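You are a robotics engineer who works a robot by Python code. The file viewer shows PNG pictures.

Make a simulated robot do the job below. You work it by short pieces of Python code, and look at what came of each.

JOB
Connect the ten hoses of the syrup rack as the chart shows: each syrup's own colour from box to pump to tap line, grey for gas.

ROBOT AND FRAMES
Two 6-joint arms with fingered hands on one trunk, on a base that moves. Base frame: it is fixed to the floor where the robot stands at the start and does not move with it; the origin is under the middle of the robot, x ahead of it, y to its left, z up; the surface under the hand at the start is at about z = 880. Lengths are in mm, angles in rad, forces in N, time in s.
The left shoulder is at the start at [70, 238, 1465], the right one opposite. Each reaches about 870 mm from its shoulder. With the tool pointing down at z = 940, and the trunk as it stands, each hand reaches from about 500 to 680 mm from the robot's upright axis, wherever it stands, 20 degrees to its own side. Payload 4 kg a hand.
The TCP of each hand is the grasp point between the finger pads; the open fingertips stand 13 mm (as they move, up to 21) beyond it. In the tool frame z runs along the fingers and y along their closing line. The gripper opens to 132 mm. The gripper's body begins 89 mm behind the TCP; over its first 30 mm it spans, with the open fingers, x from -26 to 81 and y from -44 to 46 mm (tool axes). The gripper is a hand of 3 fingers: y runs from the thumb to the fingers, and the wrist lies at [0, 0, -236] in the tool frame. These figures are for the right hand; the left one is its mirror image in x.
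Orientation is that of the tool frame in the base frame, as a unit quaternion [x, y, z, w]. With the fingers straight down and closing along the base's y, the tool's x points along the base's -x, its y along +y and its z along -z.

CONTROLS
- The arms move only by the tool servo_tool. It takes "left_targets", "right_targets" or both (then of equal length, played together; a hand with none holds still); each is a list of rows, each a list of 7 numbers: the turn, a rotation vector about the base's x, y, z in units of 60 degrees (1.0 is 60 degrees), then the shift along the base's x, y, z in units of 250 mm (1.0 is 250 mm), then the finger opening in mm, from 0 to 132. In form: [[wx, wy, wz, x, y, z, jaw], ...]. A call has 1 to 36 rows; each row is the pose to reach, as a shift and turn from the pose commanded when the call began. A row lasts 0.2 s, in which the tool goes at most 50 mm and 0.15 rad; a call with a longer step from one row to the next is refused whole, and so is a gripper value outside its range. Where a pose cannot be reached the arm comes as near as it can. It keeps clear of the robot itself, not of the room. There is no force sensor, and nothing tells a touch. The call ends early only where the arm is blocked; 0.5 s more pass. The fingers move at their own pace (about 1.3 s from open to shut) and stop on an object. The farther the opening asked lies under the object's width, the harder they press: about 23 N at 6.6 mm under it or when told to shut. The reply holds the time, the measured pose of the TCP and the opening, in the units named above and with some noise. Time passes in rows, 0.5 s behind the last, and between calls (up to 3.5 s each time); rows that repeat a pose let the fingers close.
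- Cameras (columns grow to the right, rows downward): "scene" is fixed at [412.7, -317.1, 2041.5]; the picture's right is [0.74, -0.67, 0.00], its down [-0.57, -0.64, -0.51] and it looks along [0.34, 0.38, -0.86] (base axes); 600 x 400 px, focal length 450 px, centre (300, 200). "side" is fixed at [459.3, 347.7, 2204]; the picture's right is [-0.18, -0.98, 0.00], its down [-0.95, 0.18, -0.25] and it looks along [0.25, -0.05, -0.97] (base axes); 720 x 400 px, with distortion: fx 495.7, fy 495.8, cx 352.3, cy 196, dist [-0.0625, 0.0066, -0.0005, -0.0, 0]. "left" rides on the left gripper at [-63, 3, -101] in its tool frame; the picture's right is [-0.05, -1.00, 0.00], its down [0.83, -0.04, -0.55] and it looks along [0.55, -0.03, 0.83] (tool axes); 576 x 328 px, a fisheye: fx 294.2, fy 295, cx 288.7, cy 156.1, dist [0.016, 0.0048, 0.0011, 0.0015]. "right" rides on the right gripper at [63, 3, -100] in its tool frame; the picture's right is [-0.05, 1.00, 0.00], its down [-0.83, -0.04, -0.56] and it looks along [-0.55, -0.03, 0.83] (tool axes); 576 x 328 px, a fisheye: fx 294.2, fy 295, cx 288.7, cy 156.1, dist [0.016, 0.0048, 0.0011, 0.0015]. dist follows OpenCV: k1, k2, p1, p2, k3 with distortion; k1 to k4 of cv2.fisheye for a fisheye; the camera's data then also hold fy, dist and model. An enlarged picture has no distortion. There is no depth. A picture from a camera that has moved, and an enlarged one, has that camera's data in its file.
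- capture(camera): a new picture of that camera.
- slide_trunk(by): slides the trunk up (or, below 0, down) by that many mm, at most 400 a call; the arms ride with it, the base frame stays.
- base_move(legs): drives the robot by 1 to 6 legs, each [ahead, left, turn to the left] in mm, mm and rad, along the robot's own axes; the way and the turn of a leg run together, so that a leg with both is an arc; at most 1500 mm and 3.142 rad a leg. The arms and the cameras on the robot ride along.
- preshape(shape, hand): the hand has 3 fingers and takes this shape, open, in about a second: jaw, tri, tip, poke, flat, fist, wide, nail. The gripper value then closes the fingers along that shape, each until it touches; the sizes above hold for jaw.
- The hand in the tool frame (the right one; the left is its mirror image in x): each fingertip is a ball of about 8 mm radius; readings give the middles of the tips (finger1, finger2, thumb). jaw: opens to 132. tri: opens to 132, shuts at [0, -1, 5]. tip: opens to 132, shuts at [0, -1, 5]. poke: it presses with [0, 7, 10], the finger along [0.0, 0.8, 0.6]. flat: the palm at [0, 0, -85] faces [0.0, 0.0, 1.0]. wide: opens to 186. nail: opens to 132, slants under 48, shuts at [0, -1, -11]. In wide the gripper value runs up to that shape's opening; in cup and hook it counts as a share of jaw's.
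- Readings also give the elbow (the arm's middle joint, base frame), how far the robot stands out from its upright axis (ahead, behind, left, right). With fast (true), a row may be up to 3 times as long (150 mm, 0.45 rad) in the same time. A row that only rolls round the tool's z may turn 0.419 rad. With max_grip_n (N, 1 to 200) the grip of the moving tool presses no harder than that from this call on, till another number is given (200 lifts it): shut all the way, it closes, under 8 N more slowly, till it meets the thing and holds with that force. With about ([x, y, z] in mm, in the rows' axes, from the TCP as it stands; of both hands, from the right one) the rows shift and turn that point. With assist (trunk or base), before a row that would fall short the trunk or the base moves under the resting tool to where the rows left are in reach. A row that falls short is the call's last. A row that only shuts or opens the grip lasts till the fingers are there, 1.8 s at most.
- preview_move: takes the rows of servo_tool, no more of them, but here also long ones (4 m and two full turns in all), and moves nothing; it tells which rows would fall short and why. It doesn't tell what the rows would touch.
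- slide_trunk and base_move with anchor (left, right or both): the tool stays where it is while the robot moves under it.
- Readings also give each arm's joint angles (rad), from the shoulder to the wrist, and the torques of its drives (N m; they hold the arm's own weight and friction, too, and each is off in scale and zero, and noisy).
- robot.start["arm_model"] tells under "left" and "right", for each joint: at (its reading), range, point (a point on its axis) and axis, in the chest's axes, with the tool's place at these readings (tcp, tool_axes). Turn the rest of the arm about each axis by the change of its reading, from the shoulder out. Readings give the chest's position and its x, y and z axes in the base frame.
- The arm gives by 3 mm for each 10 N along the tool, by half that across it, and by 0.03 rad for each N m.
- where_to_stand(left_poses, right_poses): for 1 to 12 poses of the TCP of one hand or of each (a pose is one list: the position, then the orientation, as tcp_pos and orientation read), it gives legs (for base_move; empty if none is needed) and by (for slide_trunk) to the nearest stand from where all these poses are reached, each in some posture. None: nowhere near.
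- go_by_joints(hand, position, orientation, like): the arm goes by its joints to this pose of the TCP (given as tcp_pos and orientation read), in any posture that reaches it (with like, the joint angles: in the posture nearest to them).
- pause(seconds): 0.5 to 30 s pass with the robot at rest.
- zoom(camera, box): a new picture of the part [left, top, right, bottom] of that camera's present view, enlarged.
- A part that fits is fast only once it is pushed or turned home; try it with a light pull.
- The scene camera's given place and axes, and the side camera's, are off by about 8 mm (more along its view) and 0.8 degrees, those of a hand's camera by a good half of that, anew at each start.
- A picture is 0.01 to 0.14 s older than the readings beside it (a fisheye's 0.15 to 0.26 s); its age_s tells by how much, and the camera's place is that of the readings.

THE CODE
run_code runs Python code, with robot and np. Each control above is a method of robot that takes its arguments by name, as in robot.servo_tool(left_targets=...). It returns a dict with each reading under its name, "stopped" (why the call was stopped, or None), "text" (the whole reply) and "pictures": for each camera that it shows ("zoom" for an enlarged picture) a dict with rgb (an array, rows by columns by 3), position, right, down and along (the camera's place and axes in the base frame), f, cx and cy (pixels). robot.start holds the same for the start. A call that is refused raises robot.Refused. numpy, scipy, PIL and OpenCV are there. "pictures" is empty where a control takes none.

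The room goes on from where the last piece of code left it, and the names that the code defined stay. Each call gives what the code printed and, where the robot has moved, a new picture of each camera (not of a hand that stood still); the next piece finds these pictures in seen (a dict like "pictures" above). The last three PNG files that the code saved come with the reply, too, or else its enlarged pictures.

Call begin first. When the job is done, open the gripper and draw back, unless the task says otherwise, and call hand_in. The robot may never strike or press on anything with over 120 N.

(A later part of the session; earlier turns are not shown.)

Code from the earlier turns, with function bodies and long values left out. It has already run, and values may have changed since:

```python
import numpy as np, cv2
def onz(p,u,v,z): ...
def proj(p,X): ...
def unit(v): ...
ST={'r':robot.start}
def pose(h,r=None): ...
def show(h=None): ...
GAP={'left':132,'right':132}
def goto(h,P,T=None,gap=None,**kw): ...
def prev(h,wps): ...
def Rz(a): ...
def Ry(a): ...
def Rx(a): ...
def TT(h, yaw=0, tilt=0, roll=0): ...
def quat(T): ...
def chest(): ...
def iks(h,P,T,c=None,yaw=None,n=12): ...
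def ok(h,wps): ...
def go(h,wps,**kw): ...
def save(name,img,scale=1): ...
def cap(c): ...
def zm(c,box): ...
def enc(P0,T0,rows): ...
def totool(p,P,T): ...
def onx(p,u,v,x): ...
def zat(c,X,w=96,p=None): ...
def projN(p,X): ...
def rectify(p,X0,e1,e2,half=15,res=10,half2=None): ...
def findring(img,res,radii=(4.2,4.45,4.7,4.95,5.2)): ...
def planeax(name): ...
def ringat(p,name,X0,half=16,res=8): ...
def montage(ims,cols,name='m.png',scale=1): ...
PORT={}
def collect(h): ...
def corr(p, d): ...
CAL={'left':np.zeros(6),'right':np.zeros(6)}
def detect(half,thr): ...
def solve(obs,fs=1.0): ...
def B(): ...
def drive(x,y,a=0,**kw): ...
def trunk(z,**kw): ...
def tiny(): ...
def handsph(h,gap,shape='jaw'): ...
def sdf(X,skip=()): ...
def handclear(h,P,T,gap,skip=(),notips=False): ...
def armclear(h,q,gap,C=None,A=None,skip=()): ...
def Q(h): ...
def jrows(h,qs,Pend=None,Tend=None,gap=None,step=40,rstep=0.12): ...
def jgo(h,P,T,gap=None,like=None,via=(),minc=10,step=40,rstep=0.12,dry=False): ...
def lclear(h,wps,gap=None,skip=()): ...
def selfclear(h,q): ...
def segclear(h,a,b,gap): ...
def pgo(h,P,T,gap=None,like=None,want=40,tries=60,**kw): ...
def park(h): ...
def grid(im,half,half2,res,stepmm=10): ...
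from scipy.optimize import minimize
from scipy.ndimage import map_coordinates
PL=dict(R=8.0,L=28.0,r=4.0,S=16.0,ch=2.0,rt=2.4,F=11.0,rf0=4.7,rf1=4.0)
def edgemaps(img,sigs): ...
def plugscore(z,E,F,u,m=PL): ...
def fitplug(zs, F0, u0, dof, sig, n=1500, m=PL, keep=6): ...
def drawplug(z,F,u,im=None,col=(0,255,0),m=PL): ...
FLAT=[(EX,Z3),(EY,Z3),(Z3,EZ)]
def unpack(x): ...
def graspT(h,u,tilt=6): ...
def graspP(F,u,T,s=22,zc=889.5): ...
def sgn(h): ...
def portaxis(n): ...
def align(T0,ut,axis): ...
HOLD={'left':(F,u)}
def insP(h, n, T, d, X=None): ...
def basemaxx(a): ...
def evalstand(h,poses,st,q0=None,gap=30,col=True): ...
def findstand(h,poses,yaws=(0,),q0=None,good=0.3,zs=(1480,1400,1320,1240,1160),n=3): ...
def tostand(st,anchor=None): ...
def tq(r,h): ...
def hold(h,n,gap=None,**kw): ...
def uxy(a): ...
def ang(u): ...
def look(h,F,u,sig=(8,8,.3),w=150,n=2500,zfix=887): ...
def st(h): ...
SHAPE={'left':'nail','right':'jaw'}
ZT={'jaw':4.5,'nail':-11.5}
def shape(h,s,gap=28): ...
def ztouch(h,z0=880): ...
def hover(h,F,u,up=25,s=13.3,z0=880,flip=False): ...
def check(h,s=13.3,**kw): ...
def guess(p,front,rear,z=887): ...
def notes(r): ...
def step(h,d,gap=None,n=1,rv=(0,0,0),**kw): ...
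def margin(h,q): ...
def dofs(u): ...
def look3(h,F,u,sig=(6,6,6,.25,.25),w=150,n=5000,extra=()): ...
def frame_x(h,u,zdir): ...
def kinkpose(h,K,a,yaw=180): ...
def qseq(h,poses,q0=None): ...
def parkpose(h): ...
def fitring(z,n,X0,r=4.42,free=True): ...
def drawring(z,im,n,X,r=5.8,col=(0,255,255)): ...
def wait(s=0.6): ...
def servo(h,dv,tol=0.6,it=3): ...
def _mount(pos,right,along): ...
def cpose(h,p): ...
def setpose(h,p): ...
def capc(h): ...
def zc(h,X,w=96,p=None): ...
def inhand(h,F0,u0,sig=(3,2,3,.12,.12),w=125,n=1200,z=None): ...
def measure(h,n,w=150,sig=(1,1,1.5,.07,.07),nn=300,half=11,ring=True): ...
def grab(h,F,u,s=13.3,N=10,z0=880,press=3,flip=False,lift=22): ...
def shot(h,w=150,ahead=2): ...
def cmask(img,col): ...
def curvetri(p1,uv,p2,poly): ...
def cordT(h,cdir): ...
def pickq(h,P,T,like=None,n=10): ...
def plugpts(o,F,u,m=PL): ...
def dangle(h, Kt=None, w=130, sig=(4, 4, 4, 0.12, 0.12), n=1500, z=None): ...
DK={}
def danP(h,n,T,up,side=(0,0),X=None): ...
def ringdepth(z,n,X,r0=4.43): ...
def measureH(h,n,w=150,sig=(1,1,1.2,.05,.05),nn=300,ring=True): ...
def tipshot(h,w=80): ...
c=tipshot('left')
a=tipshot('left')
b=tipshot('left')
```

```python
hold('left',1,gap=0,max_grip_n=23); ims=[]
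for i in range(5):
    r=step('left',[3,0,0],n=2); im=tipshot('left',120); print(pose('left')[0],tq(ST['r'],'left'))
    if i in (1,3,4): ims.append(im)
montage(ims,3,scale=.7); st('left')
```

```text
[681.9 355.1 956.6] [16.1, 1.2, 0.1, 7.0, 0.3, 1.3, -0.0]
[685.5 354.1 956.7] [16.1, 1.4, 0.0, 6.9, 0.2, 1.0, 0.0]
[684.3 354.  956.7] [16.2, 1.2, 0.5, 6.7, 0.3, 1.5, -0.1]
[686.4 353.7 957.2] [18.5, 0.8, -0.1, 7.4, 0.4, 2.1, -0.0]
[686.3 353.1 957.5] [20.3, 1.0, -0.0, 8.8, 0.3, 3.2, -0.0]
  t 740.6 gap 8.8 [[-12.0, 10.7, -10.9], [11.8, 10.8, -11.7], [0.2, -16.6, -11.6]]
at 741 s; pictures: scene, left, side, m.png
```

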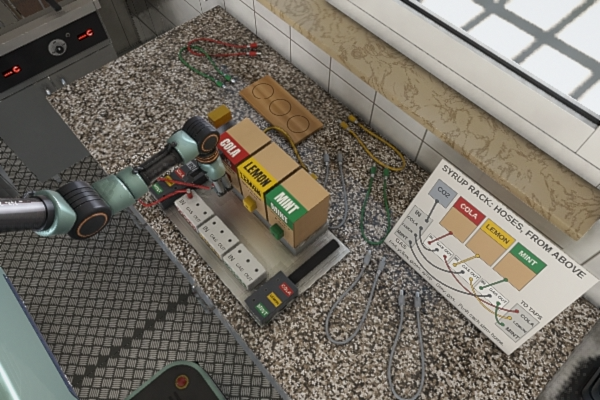

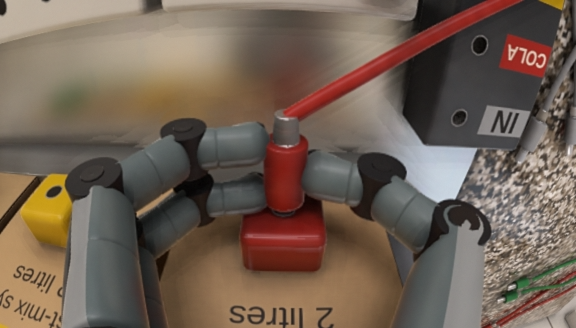

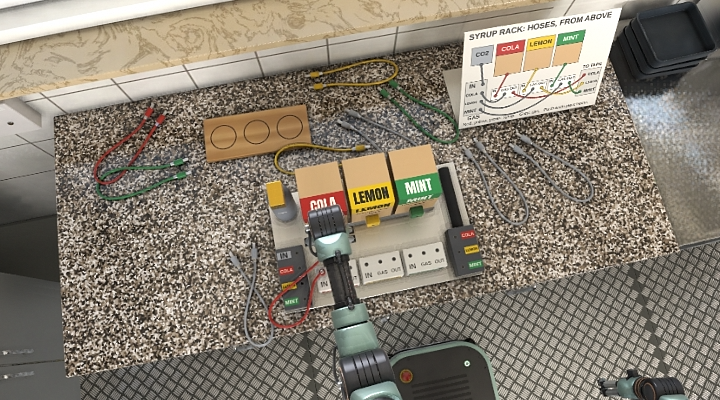

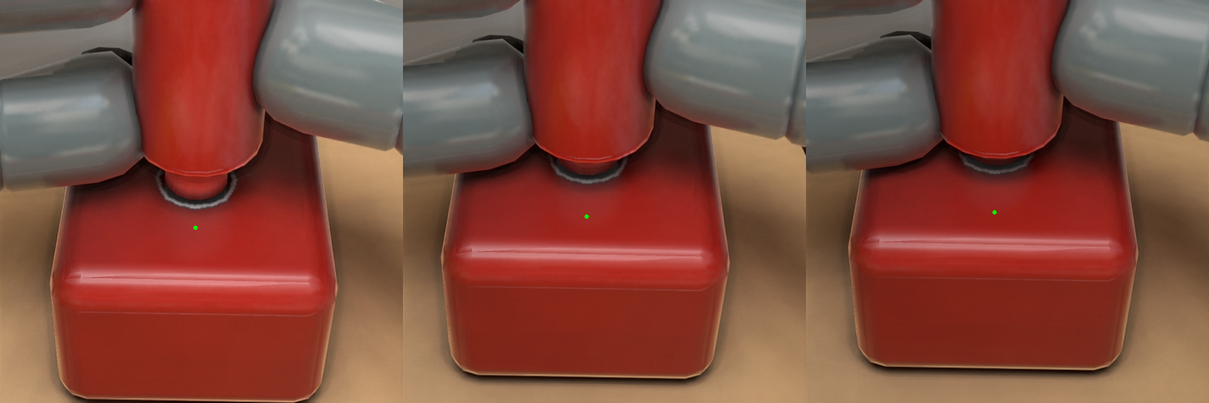

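```python
r=step('left',[-7,0,0],n=2); wait(.5); print(tq(ST['r'],'left'))
hold('left',3,gap=23); step('left',[-10,0,0],n=2); hold('left',4,gap=0,max_grip_n=23); st('left')
HOLD['left']=(HOLD['left'][0]+[10,0,0],HOLD['left'][1]); ims=[tipshot('left',150)]
for i in range(7):
    r=step('left',[3,0,0],n=2); wait(.5); t=tq(ST['r'],'left'); print(capc('left')['tool'][0],t)
    if abs(t[5])>5.2: break
ims.append(tipshot('left',150))
montage(ims,2,scale=.8); st('left')
```

```text
[15.3, -0.0, 0.1, 5.9, 0.5, 0.9, -0.0]
  t 746.3 gap 7.3 [[-11.4, 6.8, -12.5], [11.9, 10.4, -10.2], [-0.3, -16.1, -12.5]]
[679.  353.9 956.6] [16.5, 1.3, 0.2, 7.4, 0.3, 1.6, -0.1]
[678.8 353.8 955.2] [18.0, 1.8, 0.2, 8.6, 0.1, 2.3, 0.0]
[679.6 354.1 955.2] [19.7, 1.3, 0.4, 8.4, 0.2, 3.0, 0.0]
[683.  353.6 956. ] [19.0, 0.8, 0.5, 8.4, 0.2, 2.6, -0.0]
[683.3 353.6 956.1] [21.9, 1.3, -0.2, 9.9, 0.2, 3.8, -0.0]
[684.3 354.2 955.1] [23.4, 1.4, 0.1, 10.7, 0.4, 4.9, -0.0]
[686.9 353.7 954.4] [25.2, 1.2, 0.3, 10.6, 0.4, 4.9, -0.1]
  t 755.5 gap 7.0 [[-12.4, 6.5, -11.0], [11.0, 9.9, -10.0], [0.1, -16.3, -13.1]]
at 756 s; pictures: scene, side, m.png
```

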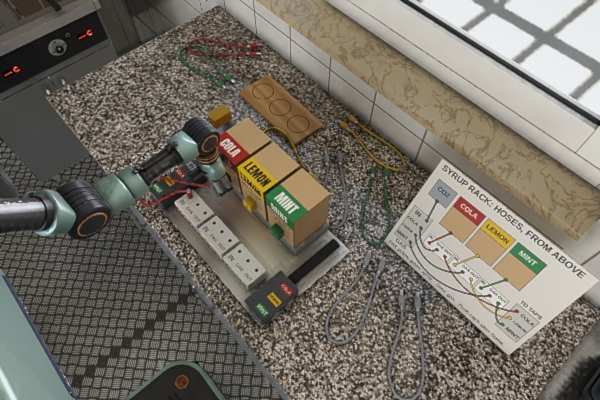

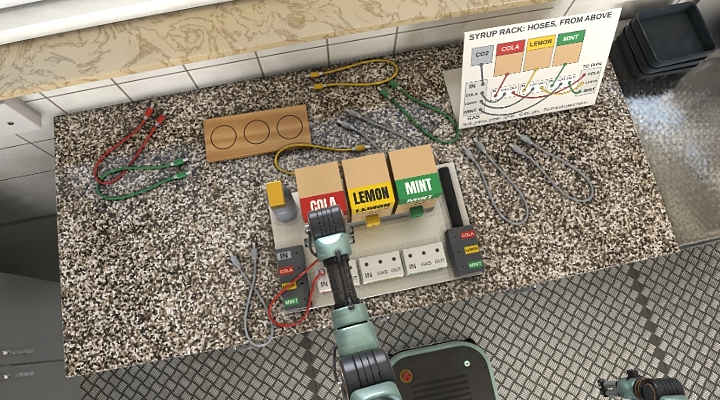

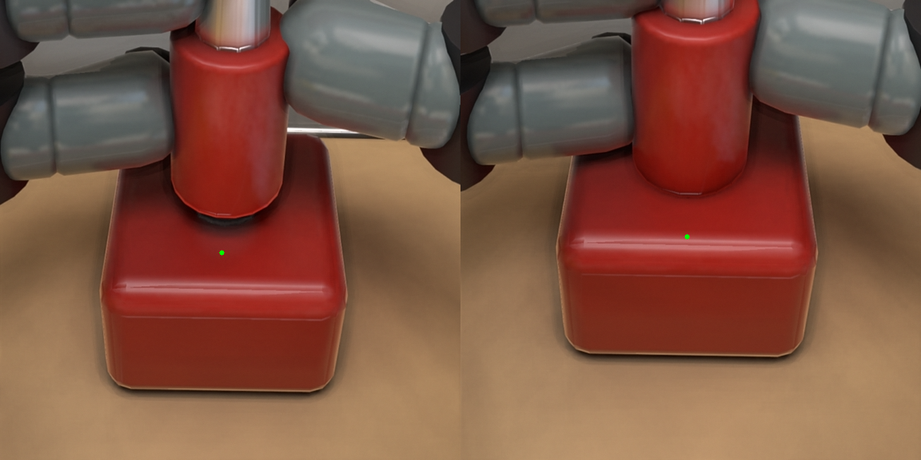

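```python
def unload(h,dirv,lim=1.0,n=6):
    for i in range(n):
        t=tq(ST['r'],h)
        if abs(t[5])<lim: break
        step(h,-np.array(dirv,float)*min(6,max(2,abs(t[5])*1.8)),n=2); wait(.5)
    print('unloaded',tq(ST['r'],h))
unload('left',[1,0,0])
hold('left',3,gap=30); step('left',[0,0,60],n=5)
go('left',[([600,420,1080],TT('left',0,15))])
zS=corr(zm('side',[250,200,380,350]),CAL['side']); z2=zm('side',[310,215,350,255])
montage([zS['rgb'],z2['rgb']],2,scale=.9)
```

```text
unloaded [15.7, 2.1, 0.1, 7.5, -0.0, 0.4, -0.0]
at 763 s; pictures: scene, left, side, m.png
```

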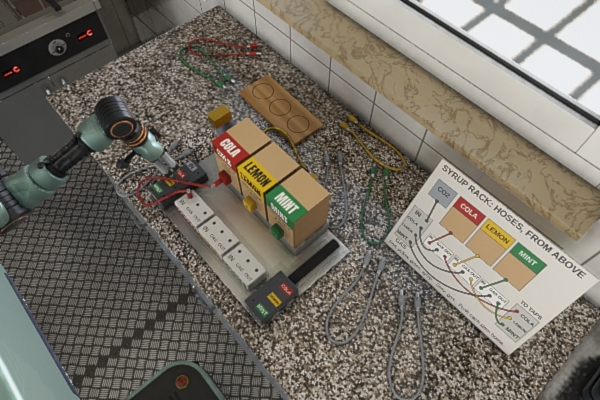

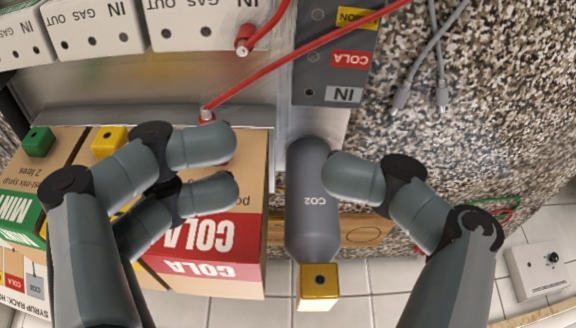

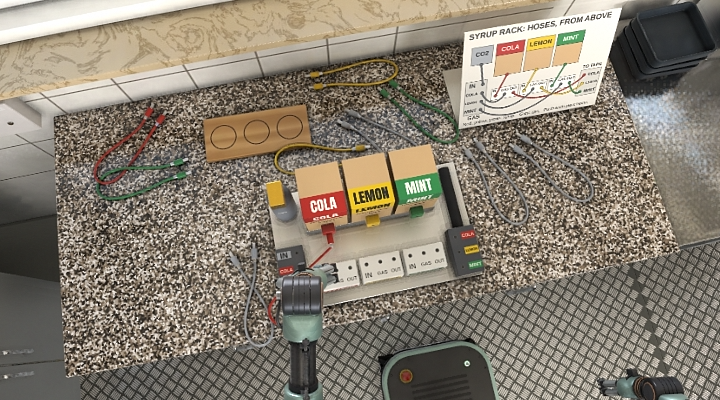

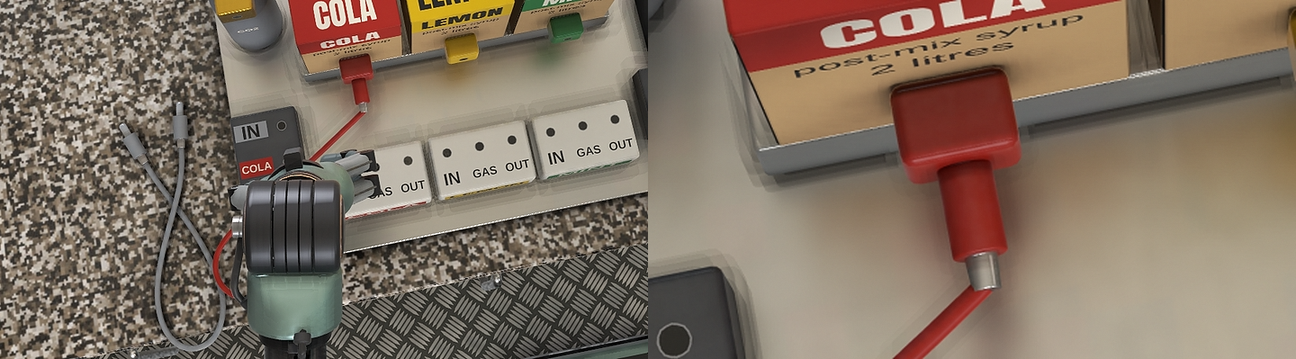

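```python
lib24=r'''
def qseed(h,yaw):
    # a tool-down posture with the wrist roll that suits this yaw
    a=np.radians(yaw)-ST['r']['robot x, y, heading'][2]; s=sgn(h)
    q6=(-np.pi/2+s*a+np.pi)%(2*np.pi)-np.pi
    return np.array([.4,.35,0,1.2,.3,-1.5,np.clip(q6,-2.9,2.9)])
def yawof(h,T): return ang(sgn(h)*T[:,0])
def above(h,F,u,up=25,s=13.3,z0=880,want=40):
    P,T=hover(h,F,u,up,s,z0)
    pgo(h,P+[0,0,40],T,like=qseed(h,ang(u)),want=want); go(h,[(P,T)])
def turnpath(h,P1,yaw1,tilt=0,n=None):
    # straight way with an explicit turn about z (yaw1 is not wrapped)
    P0,T0=pose(h); y0=yawof(h,T0); y0+=360*round((yaw1[0]-y0)/360); n=n or max(1,int(abs(yaw1[1]-y0)/40)+1)
    return [(P0+(np.array(P1,float)-P0)*i/n,TT(h,y0+(yaw1[1]-y0)*i/n,tilt)) for i in range(1,n+1)]
def putdown(h,gap=28,z0=880,up=30):
    capc(h); P,T=pose(h); go(h,[([P[0],P[1],ztouch(h,z0)+1],T)],step=10); hold(h,3,gap=gap); step(h,[0,0,up],n=3)
def pickplug(h,F,u,N=10,sig=(7,7,.2),z0=880,s=13.3,thr=.25):
    above(h,F,u,z0=z0)
    F,u,sc,im=look(h,F,u,sig=sig,n=1500,zfix=z0+8)
    if sc<thr: save('a.png',im); raise RuntimeError('weak fit')
    grab(h,F,u,s=s,N=N,z0=z0); return F,u,im
def sideview(box,name='a.png'):
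    z=corr(zm('side',box),CAL['side']); save(name,z['rgb']); return z
'''
open('lib24.py','w').write(lib24); exec(lib24)
F,u=guess(zS,(129/.9,138/.9),(139/.9,157/.9)); print(F,ang(u))
shape('left','jaw',28)
go('left',[([600,520,1050],TT('left',10,10))]); drive(130,300,0); trunk(1430)
F,u,im=pickplug('left',F,u,N=8)
go('left',turnpath('left',[720,710,912],(20,-15)),step=15); putdown('left')
go('left',[([640,720,990],TT('left',-15,12))]); wait(); p=capc('left')
montage([im],1,scale=.5)
```

```text
[703.5 623.3 887. ] 19.64833868092911
base [134.8, 300.9, 0.001] None
look [704.3 622.5 889.3] 22.1 0.404
grab: down [692.2 615.9 894.9] want [691.9 617.5 894. ] gap 13.8 12.9 [[-11.6, 13.2, 5.3], [11.7, 13.7, 5.4], [0.0, -15.0, 3.8]]
at 787 s; pictures: scene, right, left, side, m.png
```

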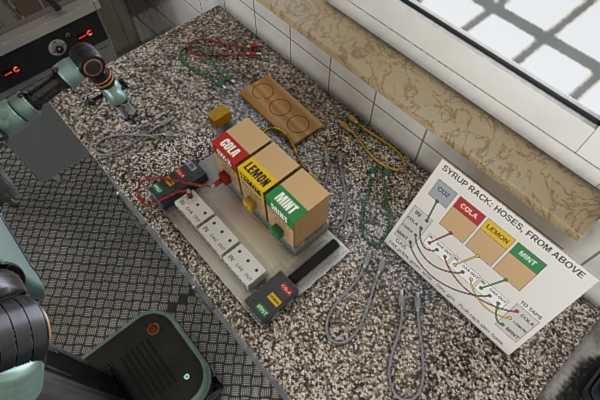

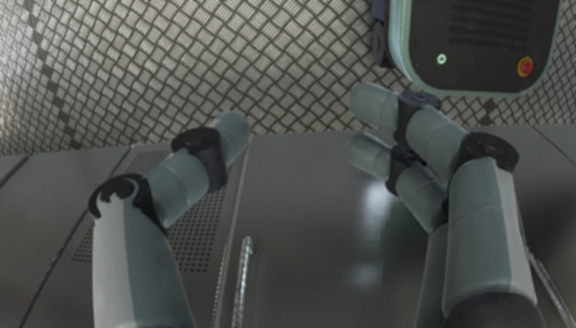

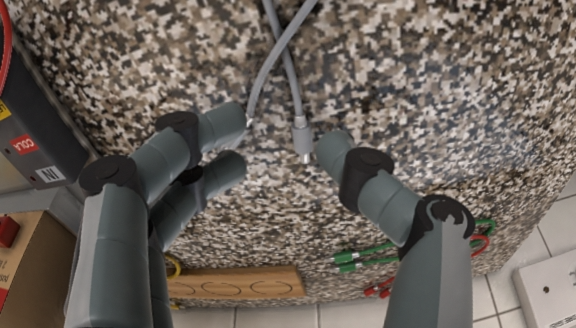

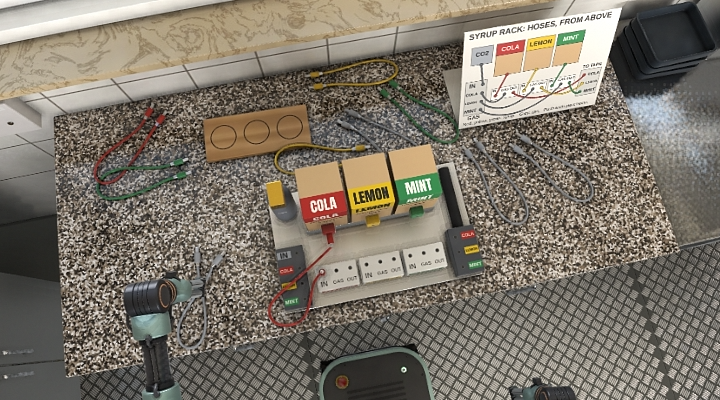

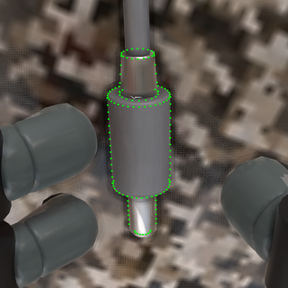

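```python
go('left',[([690,700,975],TT('left',-15,-8))],gap=70); wait(); zK=zc('left',[690,690,885],330); save('a.png',zK['rgb'])
```

```text
at 789 s; pictures: scene, left, side, a.png
```

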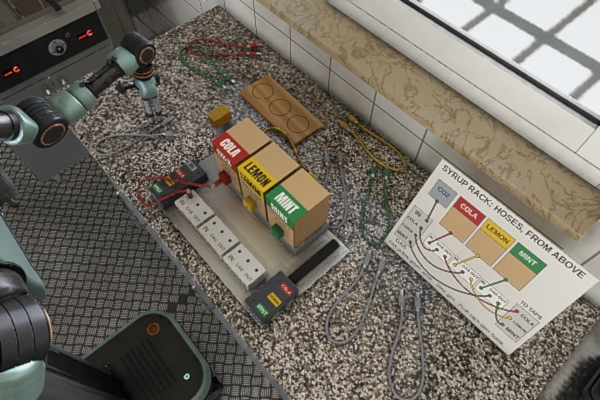

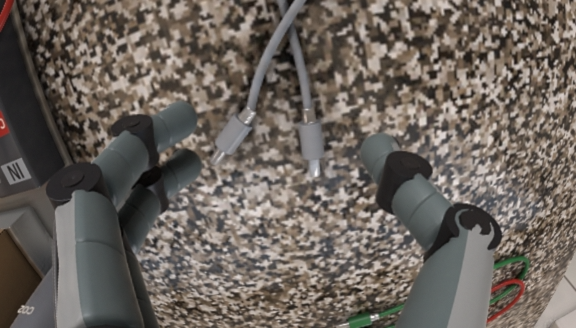

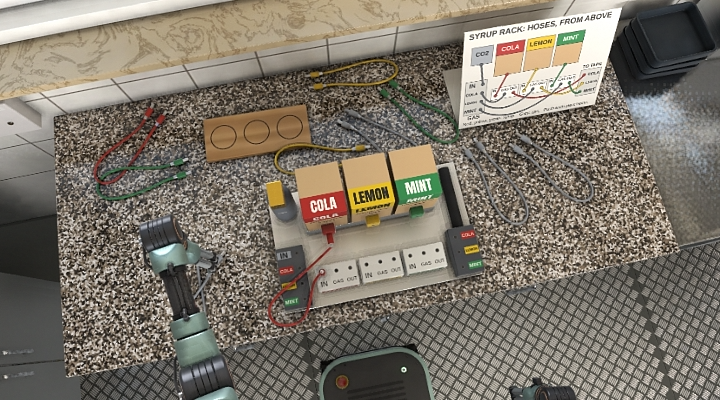

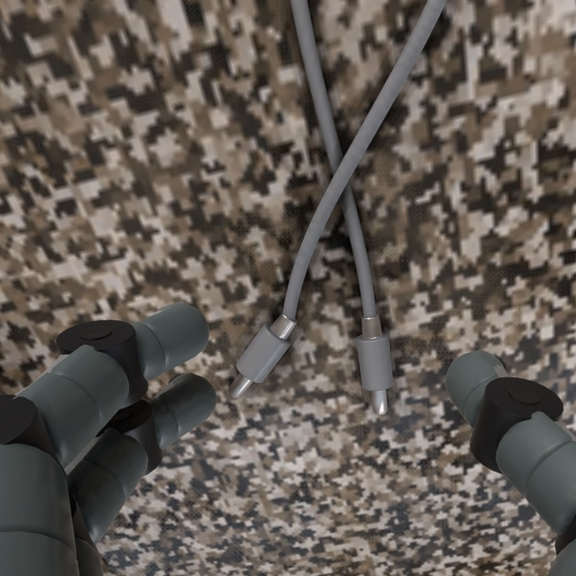

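```python
F,u=guess(zK,(249,373),(276,336)); print(F,ang(u))
shape('left','jaw',28)
F,u,im=pickplug('left',F,u,N=8)
go('left',turnpath('left',[700,680,960],(-45,-30))+[([700,800,960],TT('left',20,0)),([660,880,915],TT('left',70,0))],step=25); putdown('left')
go('left',[([640,800,1010],TT('left',20,0))],gap=70); wait()
zS=sideview([100,220,290,370])
```

```text
[714.9 653.6 887. ] -49.60148069711515
look [713.6 652.7 888.5] -49.6 0.396
grab: down [707.1 663.  893.6] want [705.  662.8 894. ] gap 13.8 13.7 [[-11.4, 13.4, 5.0], [11.5, 12.6, 5.3], [-0.4, -15.1, 4.6]]
PREVIEW: left hand would fall short: row 1 (row 1: the arm is stretched; short by 9.0 mm and 0.0 rad; the last pose is in reach with the trunk moved by -150.0 mm; with assist the robot looks for a place from which the rows are in reach)
Traceback (most recent call last):
  File "code106", line 5, in <module>
    go('left',turnpath('left',[700,680,960],(-45,-30))+[([700,800,960],TT('left',20,0)),([660,880,915],TT('left',70,0))],step=25); putdown('left')
                                                                                                                                   ~~~~~~~^^^^^^^^
RuntimeError: preview fails
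at 804 s; pictures: scene, left, side, 1097_zoom.png
```

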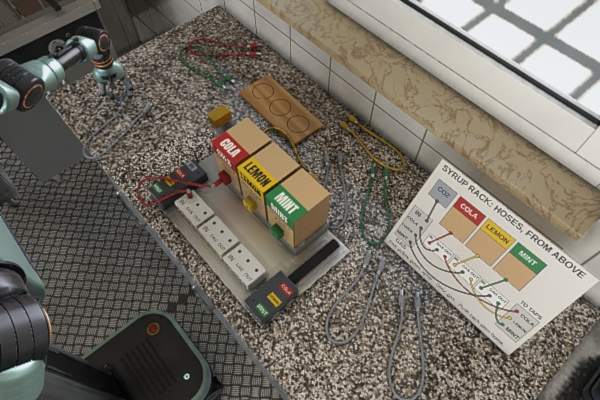

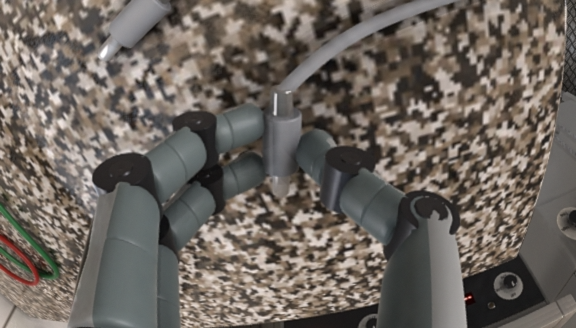

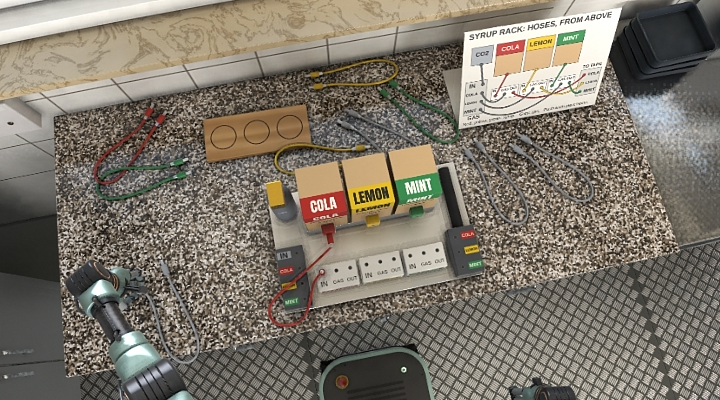

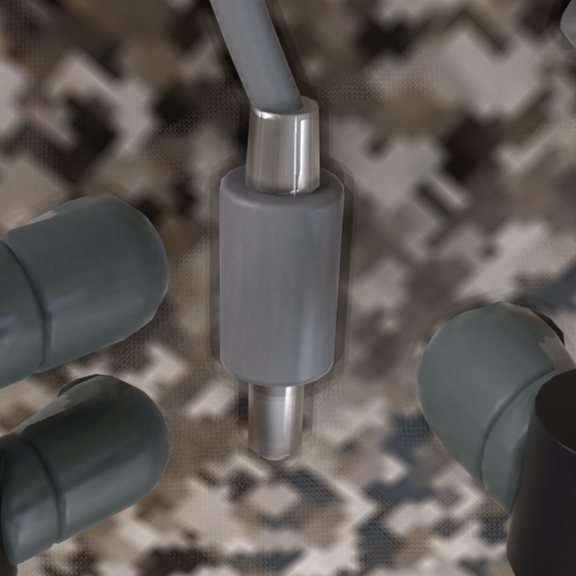

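```python
drive(150,480,0,anchor='left'); trunk(1420,anchor='left')
putdown('left'); go('left',[([560,760,1010],TT('left',40,10))],gap=70)
go('left',[([470,620,1030],TT('left',20,10))]); wait()
zS=sideview([100,230,260,380])
```

```text
base [150.5, 471.3, -0.002] None
PREVIEW: left hand would fall short: row 2, 3 (row 2: the arm would meet the robot's body; short by 48.0 mm and 0.105 rad; no clear posture reaches the last pose from here; it does with the base -141.0 mm ahead and -141.0 to the left; it does with the tool turned by [-0.489, -0.175, -0.087] rad about the base axes; with assist the robot looks for a place from which the rows are in reach)
Traceback (most recent call last):
  File "code107", line 4, in <module>
    go('left',[([470,620,1030],TT('left',20,10))]); wait()
    ~~^^^^^^^^^^^^^^^^^^^^^^^^^^^^^^^^^^^^^^^^^^^^
RuntimeError: preview fails
at 817 s; pictures: scene, right, left, side
```

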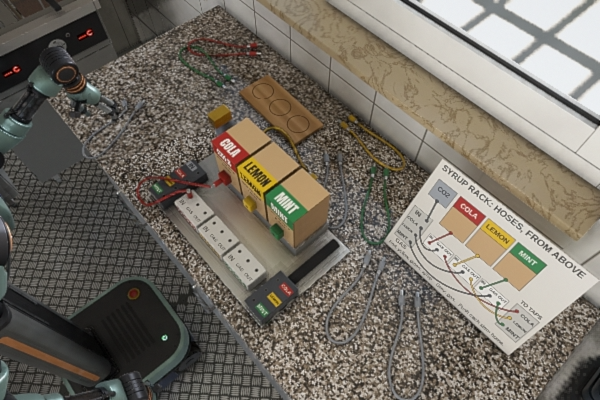

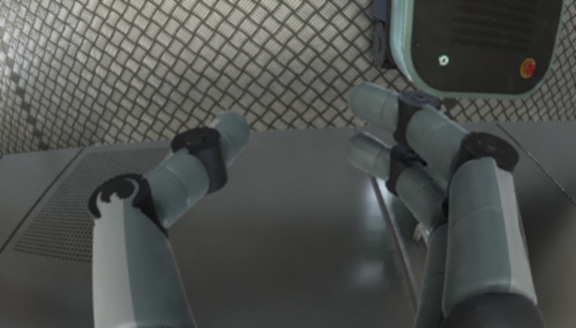

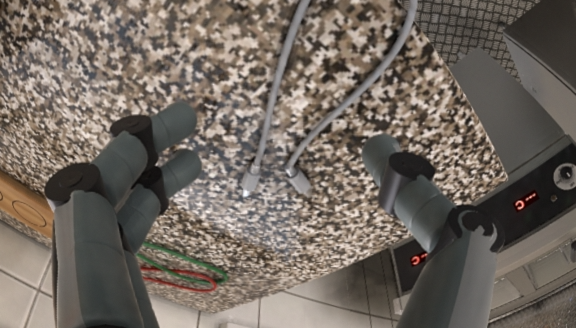

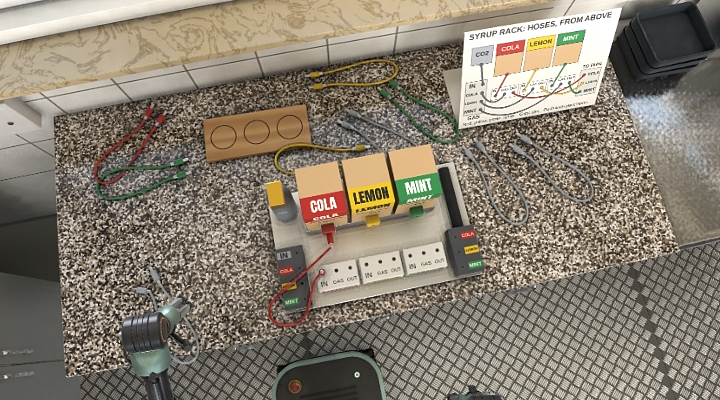

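```python
lib25=r'''
def arc(K,a,k,s,off=0):
    th=a+k*s; k=k if abs(k)>1e-5 else 1e-5; th=a+k*s
    X=np.c_[K[0]+(np.sin(th)-np.sin(a))/k,K[1]-(np.cos(th)-np.cos(a))/k,K[2]-0.04*s]
    t=np.c_[np.cos(th),np.sin(th),0*th]; return X+off*np.c_[-t[:,1],t[:,0],0*th],t
def fitcord(z,K,a0,spread=35):
    ppm=z['f']/((K-z['position'])@z['along']); Es=edgemaps(z['rgb'],[.5*ppm,.8]); s=np.arange(7,48,1.5)
    def f(x,E):
        Kk=K+x[2]*np.array([-np.sin(x[0]),np.cos(x[0]),0]); v=0
        for off in (-2.9,2.9):
            X,t=arc(Kk,x[0],x[1]/100,s,off); p=projN(z,X); b=projN(z,X+.3*t)-p; th=np.arctan2(b[:,0],-b[:,1]); co=[p[:,1]-.5,p[:,0]-.5]
            v+=np.mean(map_coordinates(E[0],co,order=1)*np.cos(2*th)+map_coordinates(E[1],co,order=1)*np.sin(2*th))
        return -v/2
    G=[np.array([np.radians(a0+da),k,0.]) for da in np.arange(-spread,spread+1,2.) for k in np.arange(-1.5,1.6,.25)]
    G.sort(key=lambda x:f(x,Es[0])); out=[]
    for x in G[:4]:
        for E in Es: r=minimize(f,x,args=(E,),method='Nelder-Mead',options=dict(initial_simplex=np.vstack([x,x+np.diag([.02,.1,.5])]))); x=r.x
        out.append((r.fun,x))
    v,x=min(out,key=lambda t:t[0]); Kk=K+x[2]*np.array([-np.sin(x[0]),np.cos(x[0]),0])
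    return Kk,x[0],x[1]/100,-v
def lookcord(h,F,u,cdir,d=30,z0=880,sig=(6,6,.25)):
    # hover with the camera on the plug's side and find plug and cord
    LL=PL['L']+PL['F']; K=np.array(F)-LL*np.array(u); K[2]=z0+8
    above(h,K+d*cdir,cdir,s=0,z0=z0,up=28); wait()
    z=zc(h,K+6*cdir+8*np.array(u),235); F=np.array(F,float); F[2]=z0+8
    F,u,s=fitplug(z,F,u,FLAT,sig,n=2000,keep=5); K=F-LL*u
    Kk,a,k,sc=fitcord(z,K,ang(cdir)); im=drawplug(z,F,u)
    for off in (-2.9,2.9):
        for p in projN(z,arc(Kk,a,k,np.arange(7,48,3.),off)[0]): cv2.circle(im,(int(p[0]),int(p[1])),1,(0,255,255),-1)
    X,t=arc(Kk,a,k,np.array([float(d)])); print('cord: F',F,round(ang(u)),s,'pinch',X[0],round(ang(t[0])),round(sc,2),'inner angle',round(np.degrees(np.arccos(u@t[0]))))
    return X[0],t[0],min(s,sc),im
def pinch(h,X,t,z0=880,N=12,up=65):
    grab(h,X,t,s=0,N=N,lift=22,z0=z0,press=3.5); step(h,[0,0,up],n=5); wait(1.5)
    DK[h]=np.array([-32*sgn(h),-8,ZT[SHAPE[h]]-2])
    P,T=pose(h); return zc(h,P+T@DK[h]-[0,0,15],200)
'''
open('lib25.py','w').write(lib25); exec(lib25)
p=capc('left'); K=onz(p,289,168,888); c1=onz(p,306,141,887); F=onz(p,305,188,888); u=unit(F-K); cdir=unit((c1-K)*[1,1,0]); print(K,ang(u),ang(cdir))
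shape('left','jaw',17)
X,t,s,im=lookcord('left',K+36*u,u,cdir); save('a.png',im)
```

```text
[655.5 853.9 888. ] 72.43771192621233 -161.18345884957657
cord: F [664.1 885.7 888. ] 72 0.524 pinch [623.6 844.3 886.8] -168 0.54 inner angle 120
at 826 s; pictures: scene, left, side, a.png
```

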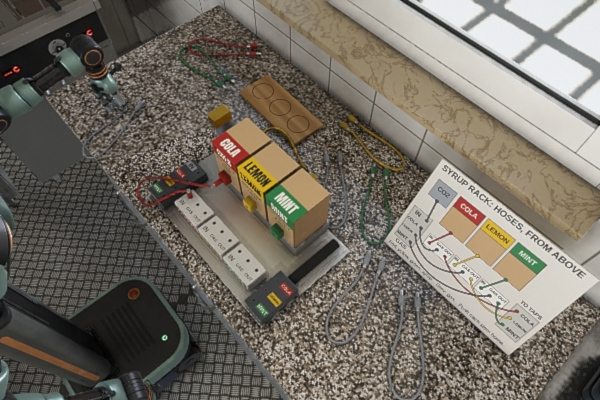

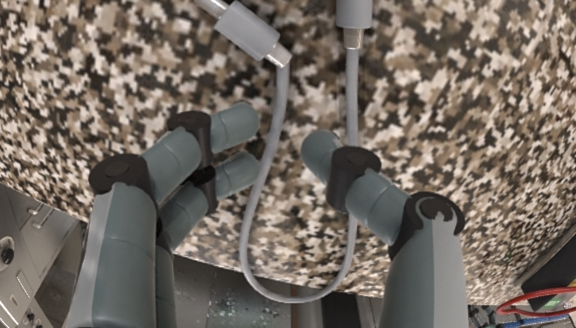

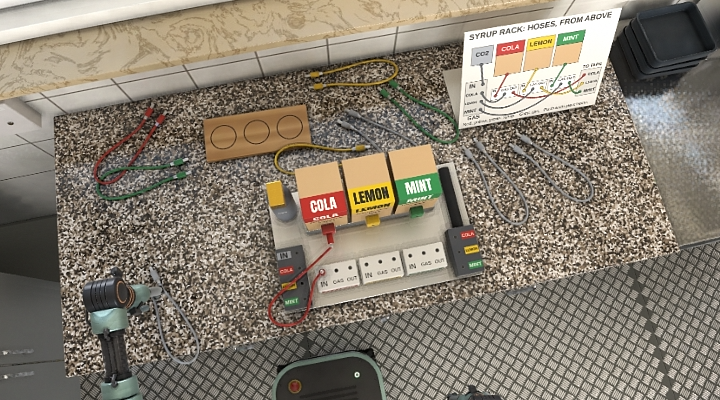

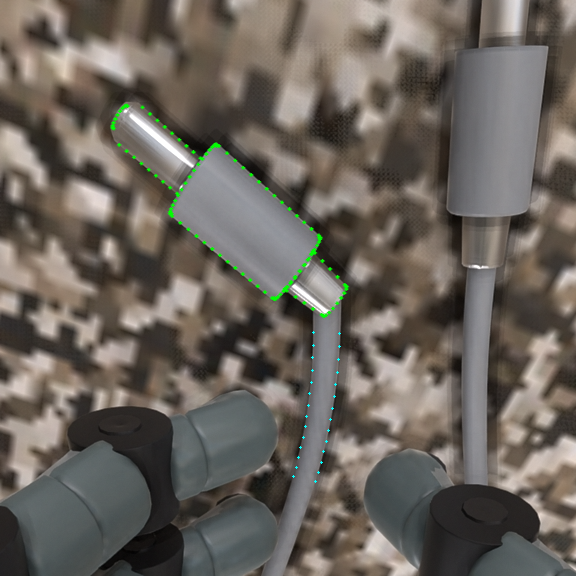

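```python
show(); print(X,t,SHAPE,GAP)
z=pinch('left',X,t)
save('a.png',z['rgb'])
show('left')
```

```text
left P [625.1 843.7 922.8] x [-0.945, -0.326, -0.008] z [0.008, 0.002, -1.0] gap 17.2 q [0.19, 0.38, 0.0, 1.54, 0.38, -1.72, 1.9]
right P [209.3  55.6 680.5] x [-1.0, 0.008, 0.004] z [-0.004, 0.0, -1.0] gap 40.0 q [-0.72, 0.44, 0.0, 1.32, 0.57, -0.64, -1.74]
base [150.5, 471.3, -0.002] chest [149.4, 475.0, 1423.4] t 825.9 stopped None
[623.6 844.3 886.8] [-1.  -0.2 -0. ] {'left': 'jaw', 'right': 'jaw'} {'left': 17, 'right': 40}
grab: down [626.5 845.3 893.9] want [623.6 844.3 894. ] gap 0.1 0.1 [[-11.8, 5.9, 6.4], [12.4, 4.7, 5.2], [-0.1, -10.2, 4.5]]
left P [625.7 843.3 977.7] x [-0.979, -0.202, 0.005] z [-0.004, -0.001, -1.0] gap 0.1 q [0.23, 0.43, 0.0, 1.65, 0.44, -1.88, 1.82]
base [150.5, 471.3, -0.002] chest [151.5, 474.7, 1423.3] t 833.7 stopped None
at 835 s; pictures: scene, left, side, a.png
```

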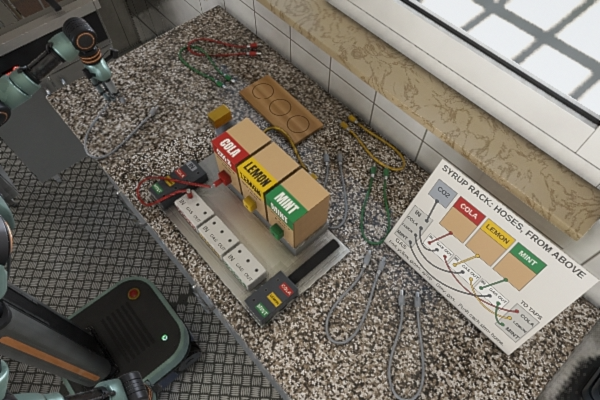

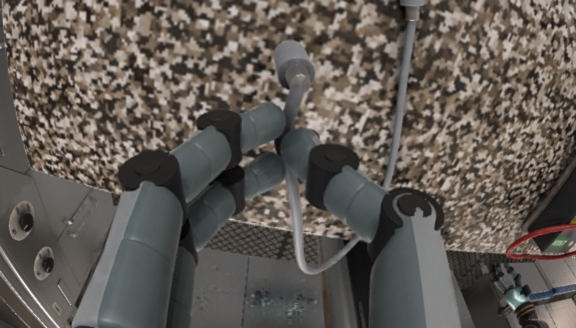

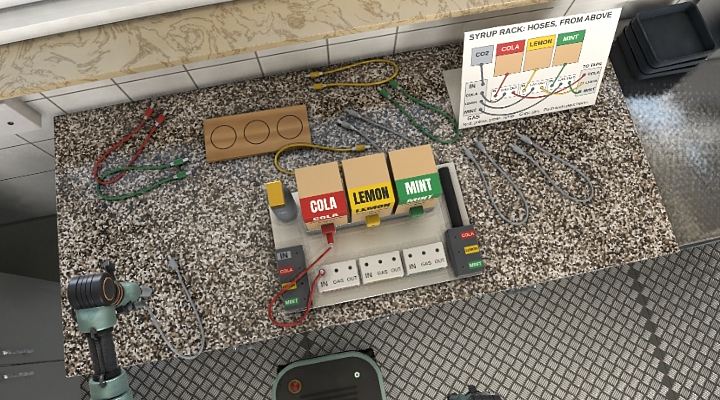

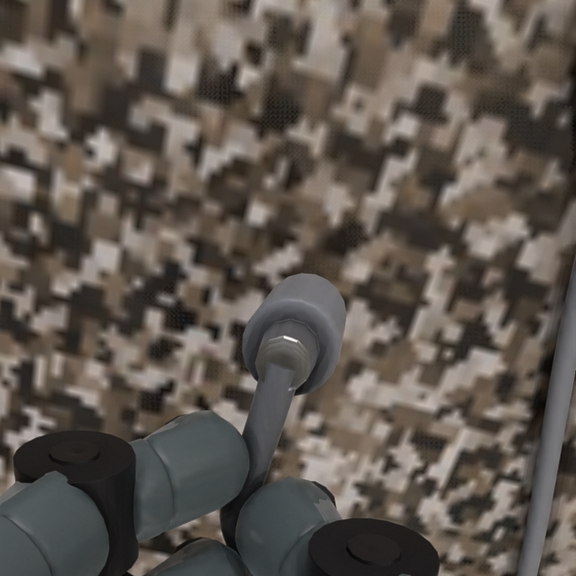

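```python
h='left'
tip,u,s,im,z=dangle(h,w=200)
save('a.png',im)
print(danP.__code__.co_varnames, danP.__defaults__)
T=TT(h,100,0); P=danP(h,'gI',T,12,side=(-22,0)); print(P, handclear(h,P,T,0))
P2=danP(h,'gI',T,12); print(P2, handclear(h,P2,T,0), handclear(h,P2-[0,0,25],T,30))
st_=findstand(h,[(P+[0,0,40],T),(P,T),(P2-[0,0,20],T)],q0=Q(h))
print(evalstand(h,[pose(h)],st_,Q(h)))
```

```text
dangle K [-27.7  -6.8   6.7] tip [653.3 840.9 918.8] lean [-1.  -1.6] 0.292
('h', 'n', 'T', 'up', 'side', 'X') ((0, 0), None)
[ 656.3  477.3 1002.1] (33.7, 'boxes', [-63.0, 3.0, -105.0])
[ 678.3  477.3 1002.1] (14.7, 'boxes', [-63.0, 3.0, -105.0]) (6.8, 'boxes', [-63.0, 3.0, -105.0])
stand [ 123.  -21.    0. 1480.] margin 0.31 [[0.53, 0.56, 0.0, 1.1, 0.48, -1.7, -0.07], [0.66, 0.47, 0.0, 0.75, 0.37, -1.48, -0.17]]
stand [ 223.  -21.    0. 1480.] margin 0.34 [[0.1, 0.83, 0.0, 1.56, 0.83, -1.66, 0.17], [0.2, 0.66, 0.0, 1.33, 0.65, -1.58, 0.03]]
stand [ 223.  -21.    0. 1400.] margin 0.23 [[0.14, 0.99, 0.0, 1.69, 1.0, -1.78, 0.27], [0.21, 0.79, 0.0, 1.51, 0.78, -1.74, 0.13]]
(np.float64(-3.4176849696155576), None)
at 840 s; pictures: a.png
```

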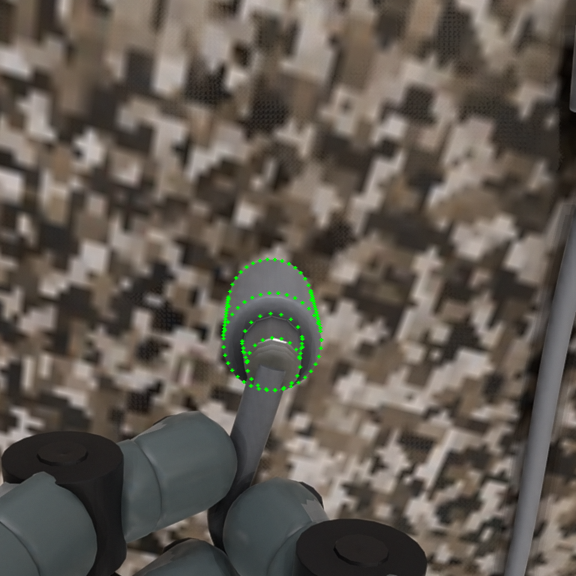

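```python
T=TT(h,72,0); P=danP(h,'gI',T,12,side=(-22,0)); P2=danP(h,'gI',T,12); print(P,P2, handclear(h,P2,T,0), handclear(h,P2-[0,0,25],T,30))
for by in (160,110,60):
  for bx in (150,200):
    m,qs=evalstand(h,[(P+[0,0,40],T),(P,T),(P2-[0,0,20],T)],[bx,by,0,1480],np.array([0.53, 0.56, 0.0, 1.1, 0.48, -1.7, -0.5])); print(bx,by,round(m,2),None if qs is None else np.round(qs[1],2))
trunk(1480)
P0,T0=pose(h)
go(h,turnpath(h,[655,843,1030],(192,72)),step=30,rstep=0.1)
show()
```

```text
[ 669.5  473.1 1002.1] [ 691.5  473.1 1002.1] (17.3, 'co2', [12.0, 45.0, -38.0]) (12.4, 'co2', [12.0, 50.0, -38.0])
150 160 0.1 [ 0.4  0.2  0.   1.4  0.2 -1.8 -0.3]
200 160 0.05 [ 0.2  0.2  0.   1.6  0.2 -1.8 -0.3]
150 110 0.14 [ 0.4  0.3  0.   1.4  0.3 -1.8 -0.4]
200 110 0.11 [ 0.2  0.4  0.   1.6  0.4 -1.8 -0.3]
150 60 0.19 [ 0.4  0.4  0.   1.3  0.4 -1.7 -0.4]
200 60 0.17 [ 0.2  0.5  0.   1.5  0.5 -1.7 -0.3]
left P [ 654.   843.7 1030.1] x [0.306, 0.952, -0.002] z [-0.004, -0.001, -1.0] gap 0.1 q [0.32, 0.38, 0.0, 1.53, 0.38, -1.86, -0.32]
right P [208.6  55.3 735.8] x [-1.0, 0.008, 0.006] z [-0.006, 0.0, -1.0] gap 40.0 q [-0.73, 0.44, 0.0, 1.34, 0.57, -0.64, -1.74]
base [150.5, 471.3, -0.002] chest [150.7, 474.2, 1477.0] t 847.7 stopped None
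at 848 s; pictures: scene, right, left, side
```

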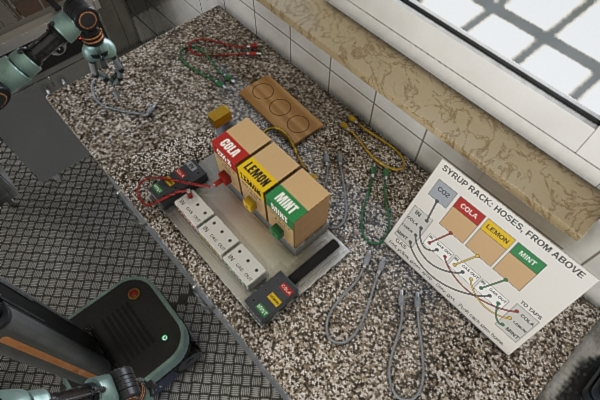

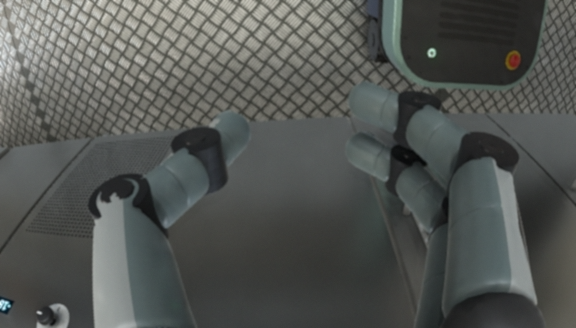

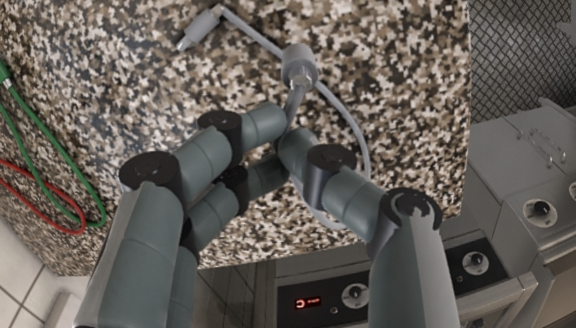

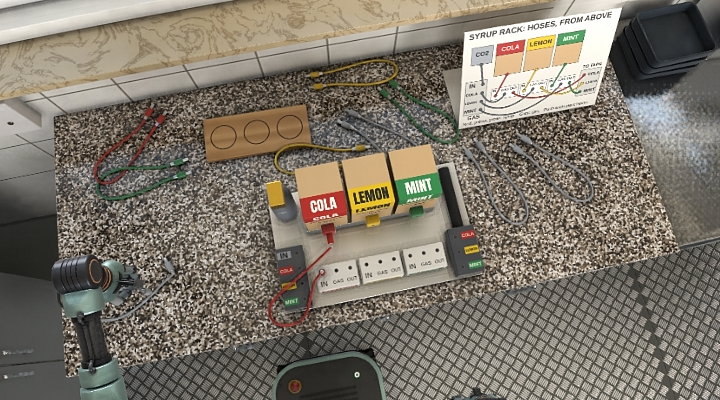

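```python
drive(150,105,0)
T=TT(h,75,0); P=danP(h,'gI',T,12,side=(-22,0)); 
go(h,[(P+[0,0,20],T),(P,T)],step=15)
wait(1.5)
tip,u,s,im,z=dangle(h,w=200)
Xr,sr,rr,imr=ringat(z,'gI',PORT['gI'],11); drawring(z,im,'gI',Xr); print(Xr,sr,rr,Xr-PORT['gI'],Xr-tip)
save('a.png',im)
```

```text
base [150.7, 106.7, -0.003] None
dangle K [-26.8  -7.5   7.4] tip [655.1 450.7 943.1] lean [-0.4 -1.4] 0.453
[678.2 450.1 931.3] 0.9369971752166748 4.45 [1.8 1.3 0. ] [ 23.1  -0.5 -11.8]
at 878 s; pictures: scene, right, left, side, a.png
```

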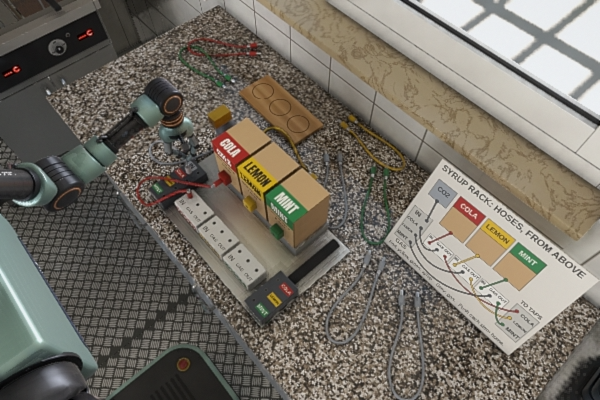

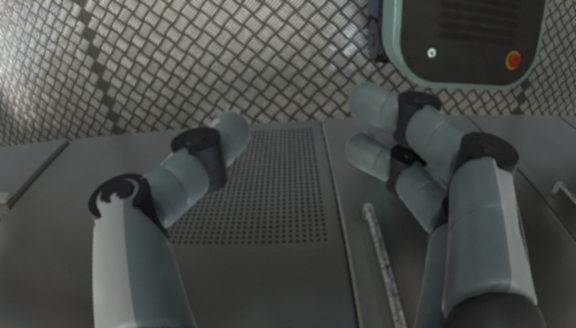

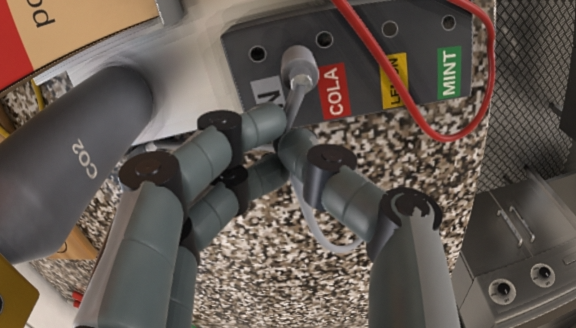

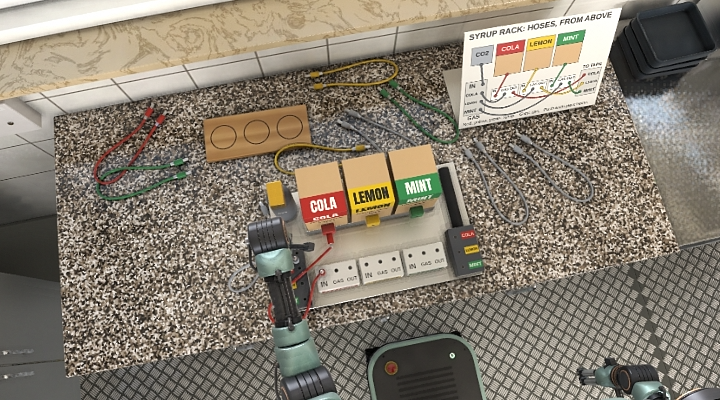

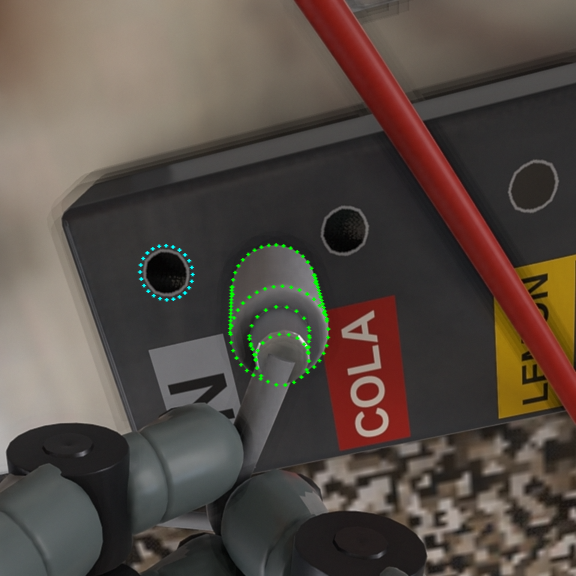

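```python
step(h,Xr-tip+[0,0,5],n=5); wait(1.5)
tip1,u1,s1,im1,z1=dangle(h,w=200,sig=(2,2,2,.05,.05),n=400)
step(h,[0,0,-12],n=5); wait(1.0)
tip2,u2,s2,im2,z2=dangle(h,w=200,sig=(2,2,4,.15,.15),n=1000)
drawring(z1,im1,'gI',Xr);drawring(z2,im2,'gI',Xr)
montage([im1,im2],2,'a.png'); print(Xr-tip1,Xr-tip2)
```

```text
dangle K [-27.2  -7.2   7.4] tip [678.8 449.  934.2] lean [-0.  0.] 0.458
dangle K [-33.5 -11.2  10.6] tip [680.5 454.2 919.5] lean [8.4 9.9] 0.122
[-0.6  1.1 -2.9] [-2.2 -4.1 11.8]
at 886 s; pictures: scene, left, side, a.png
```

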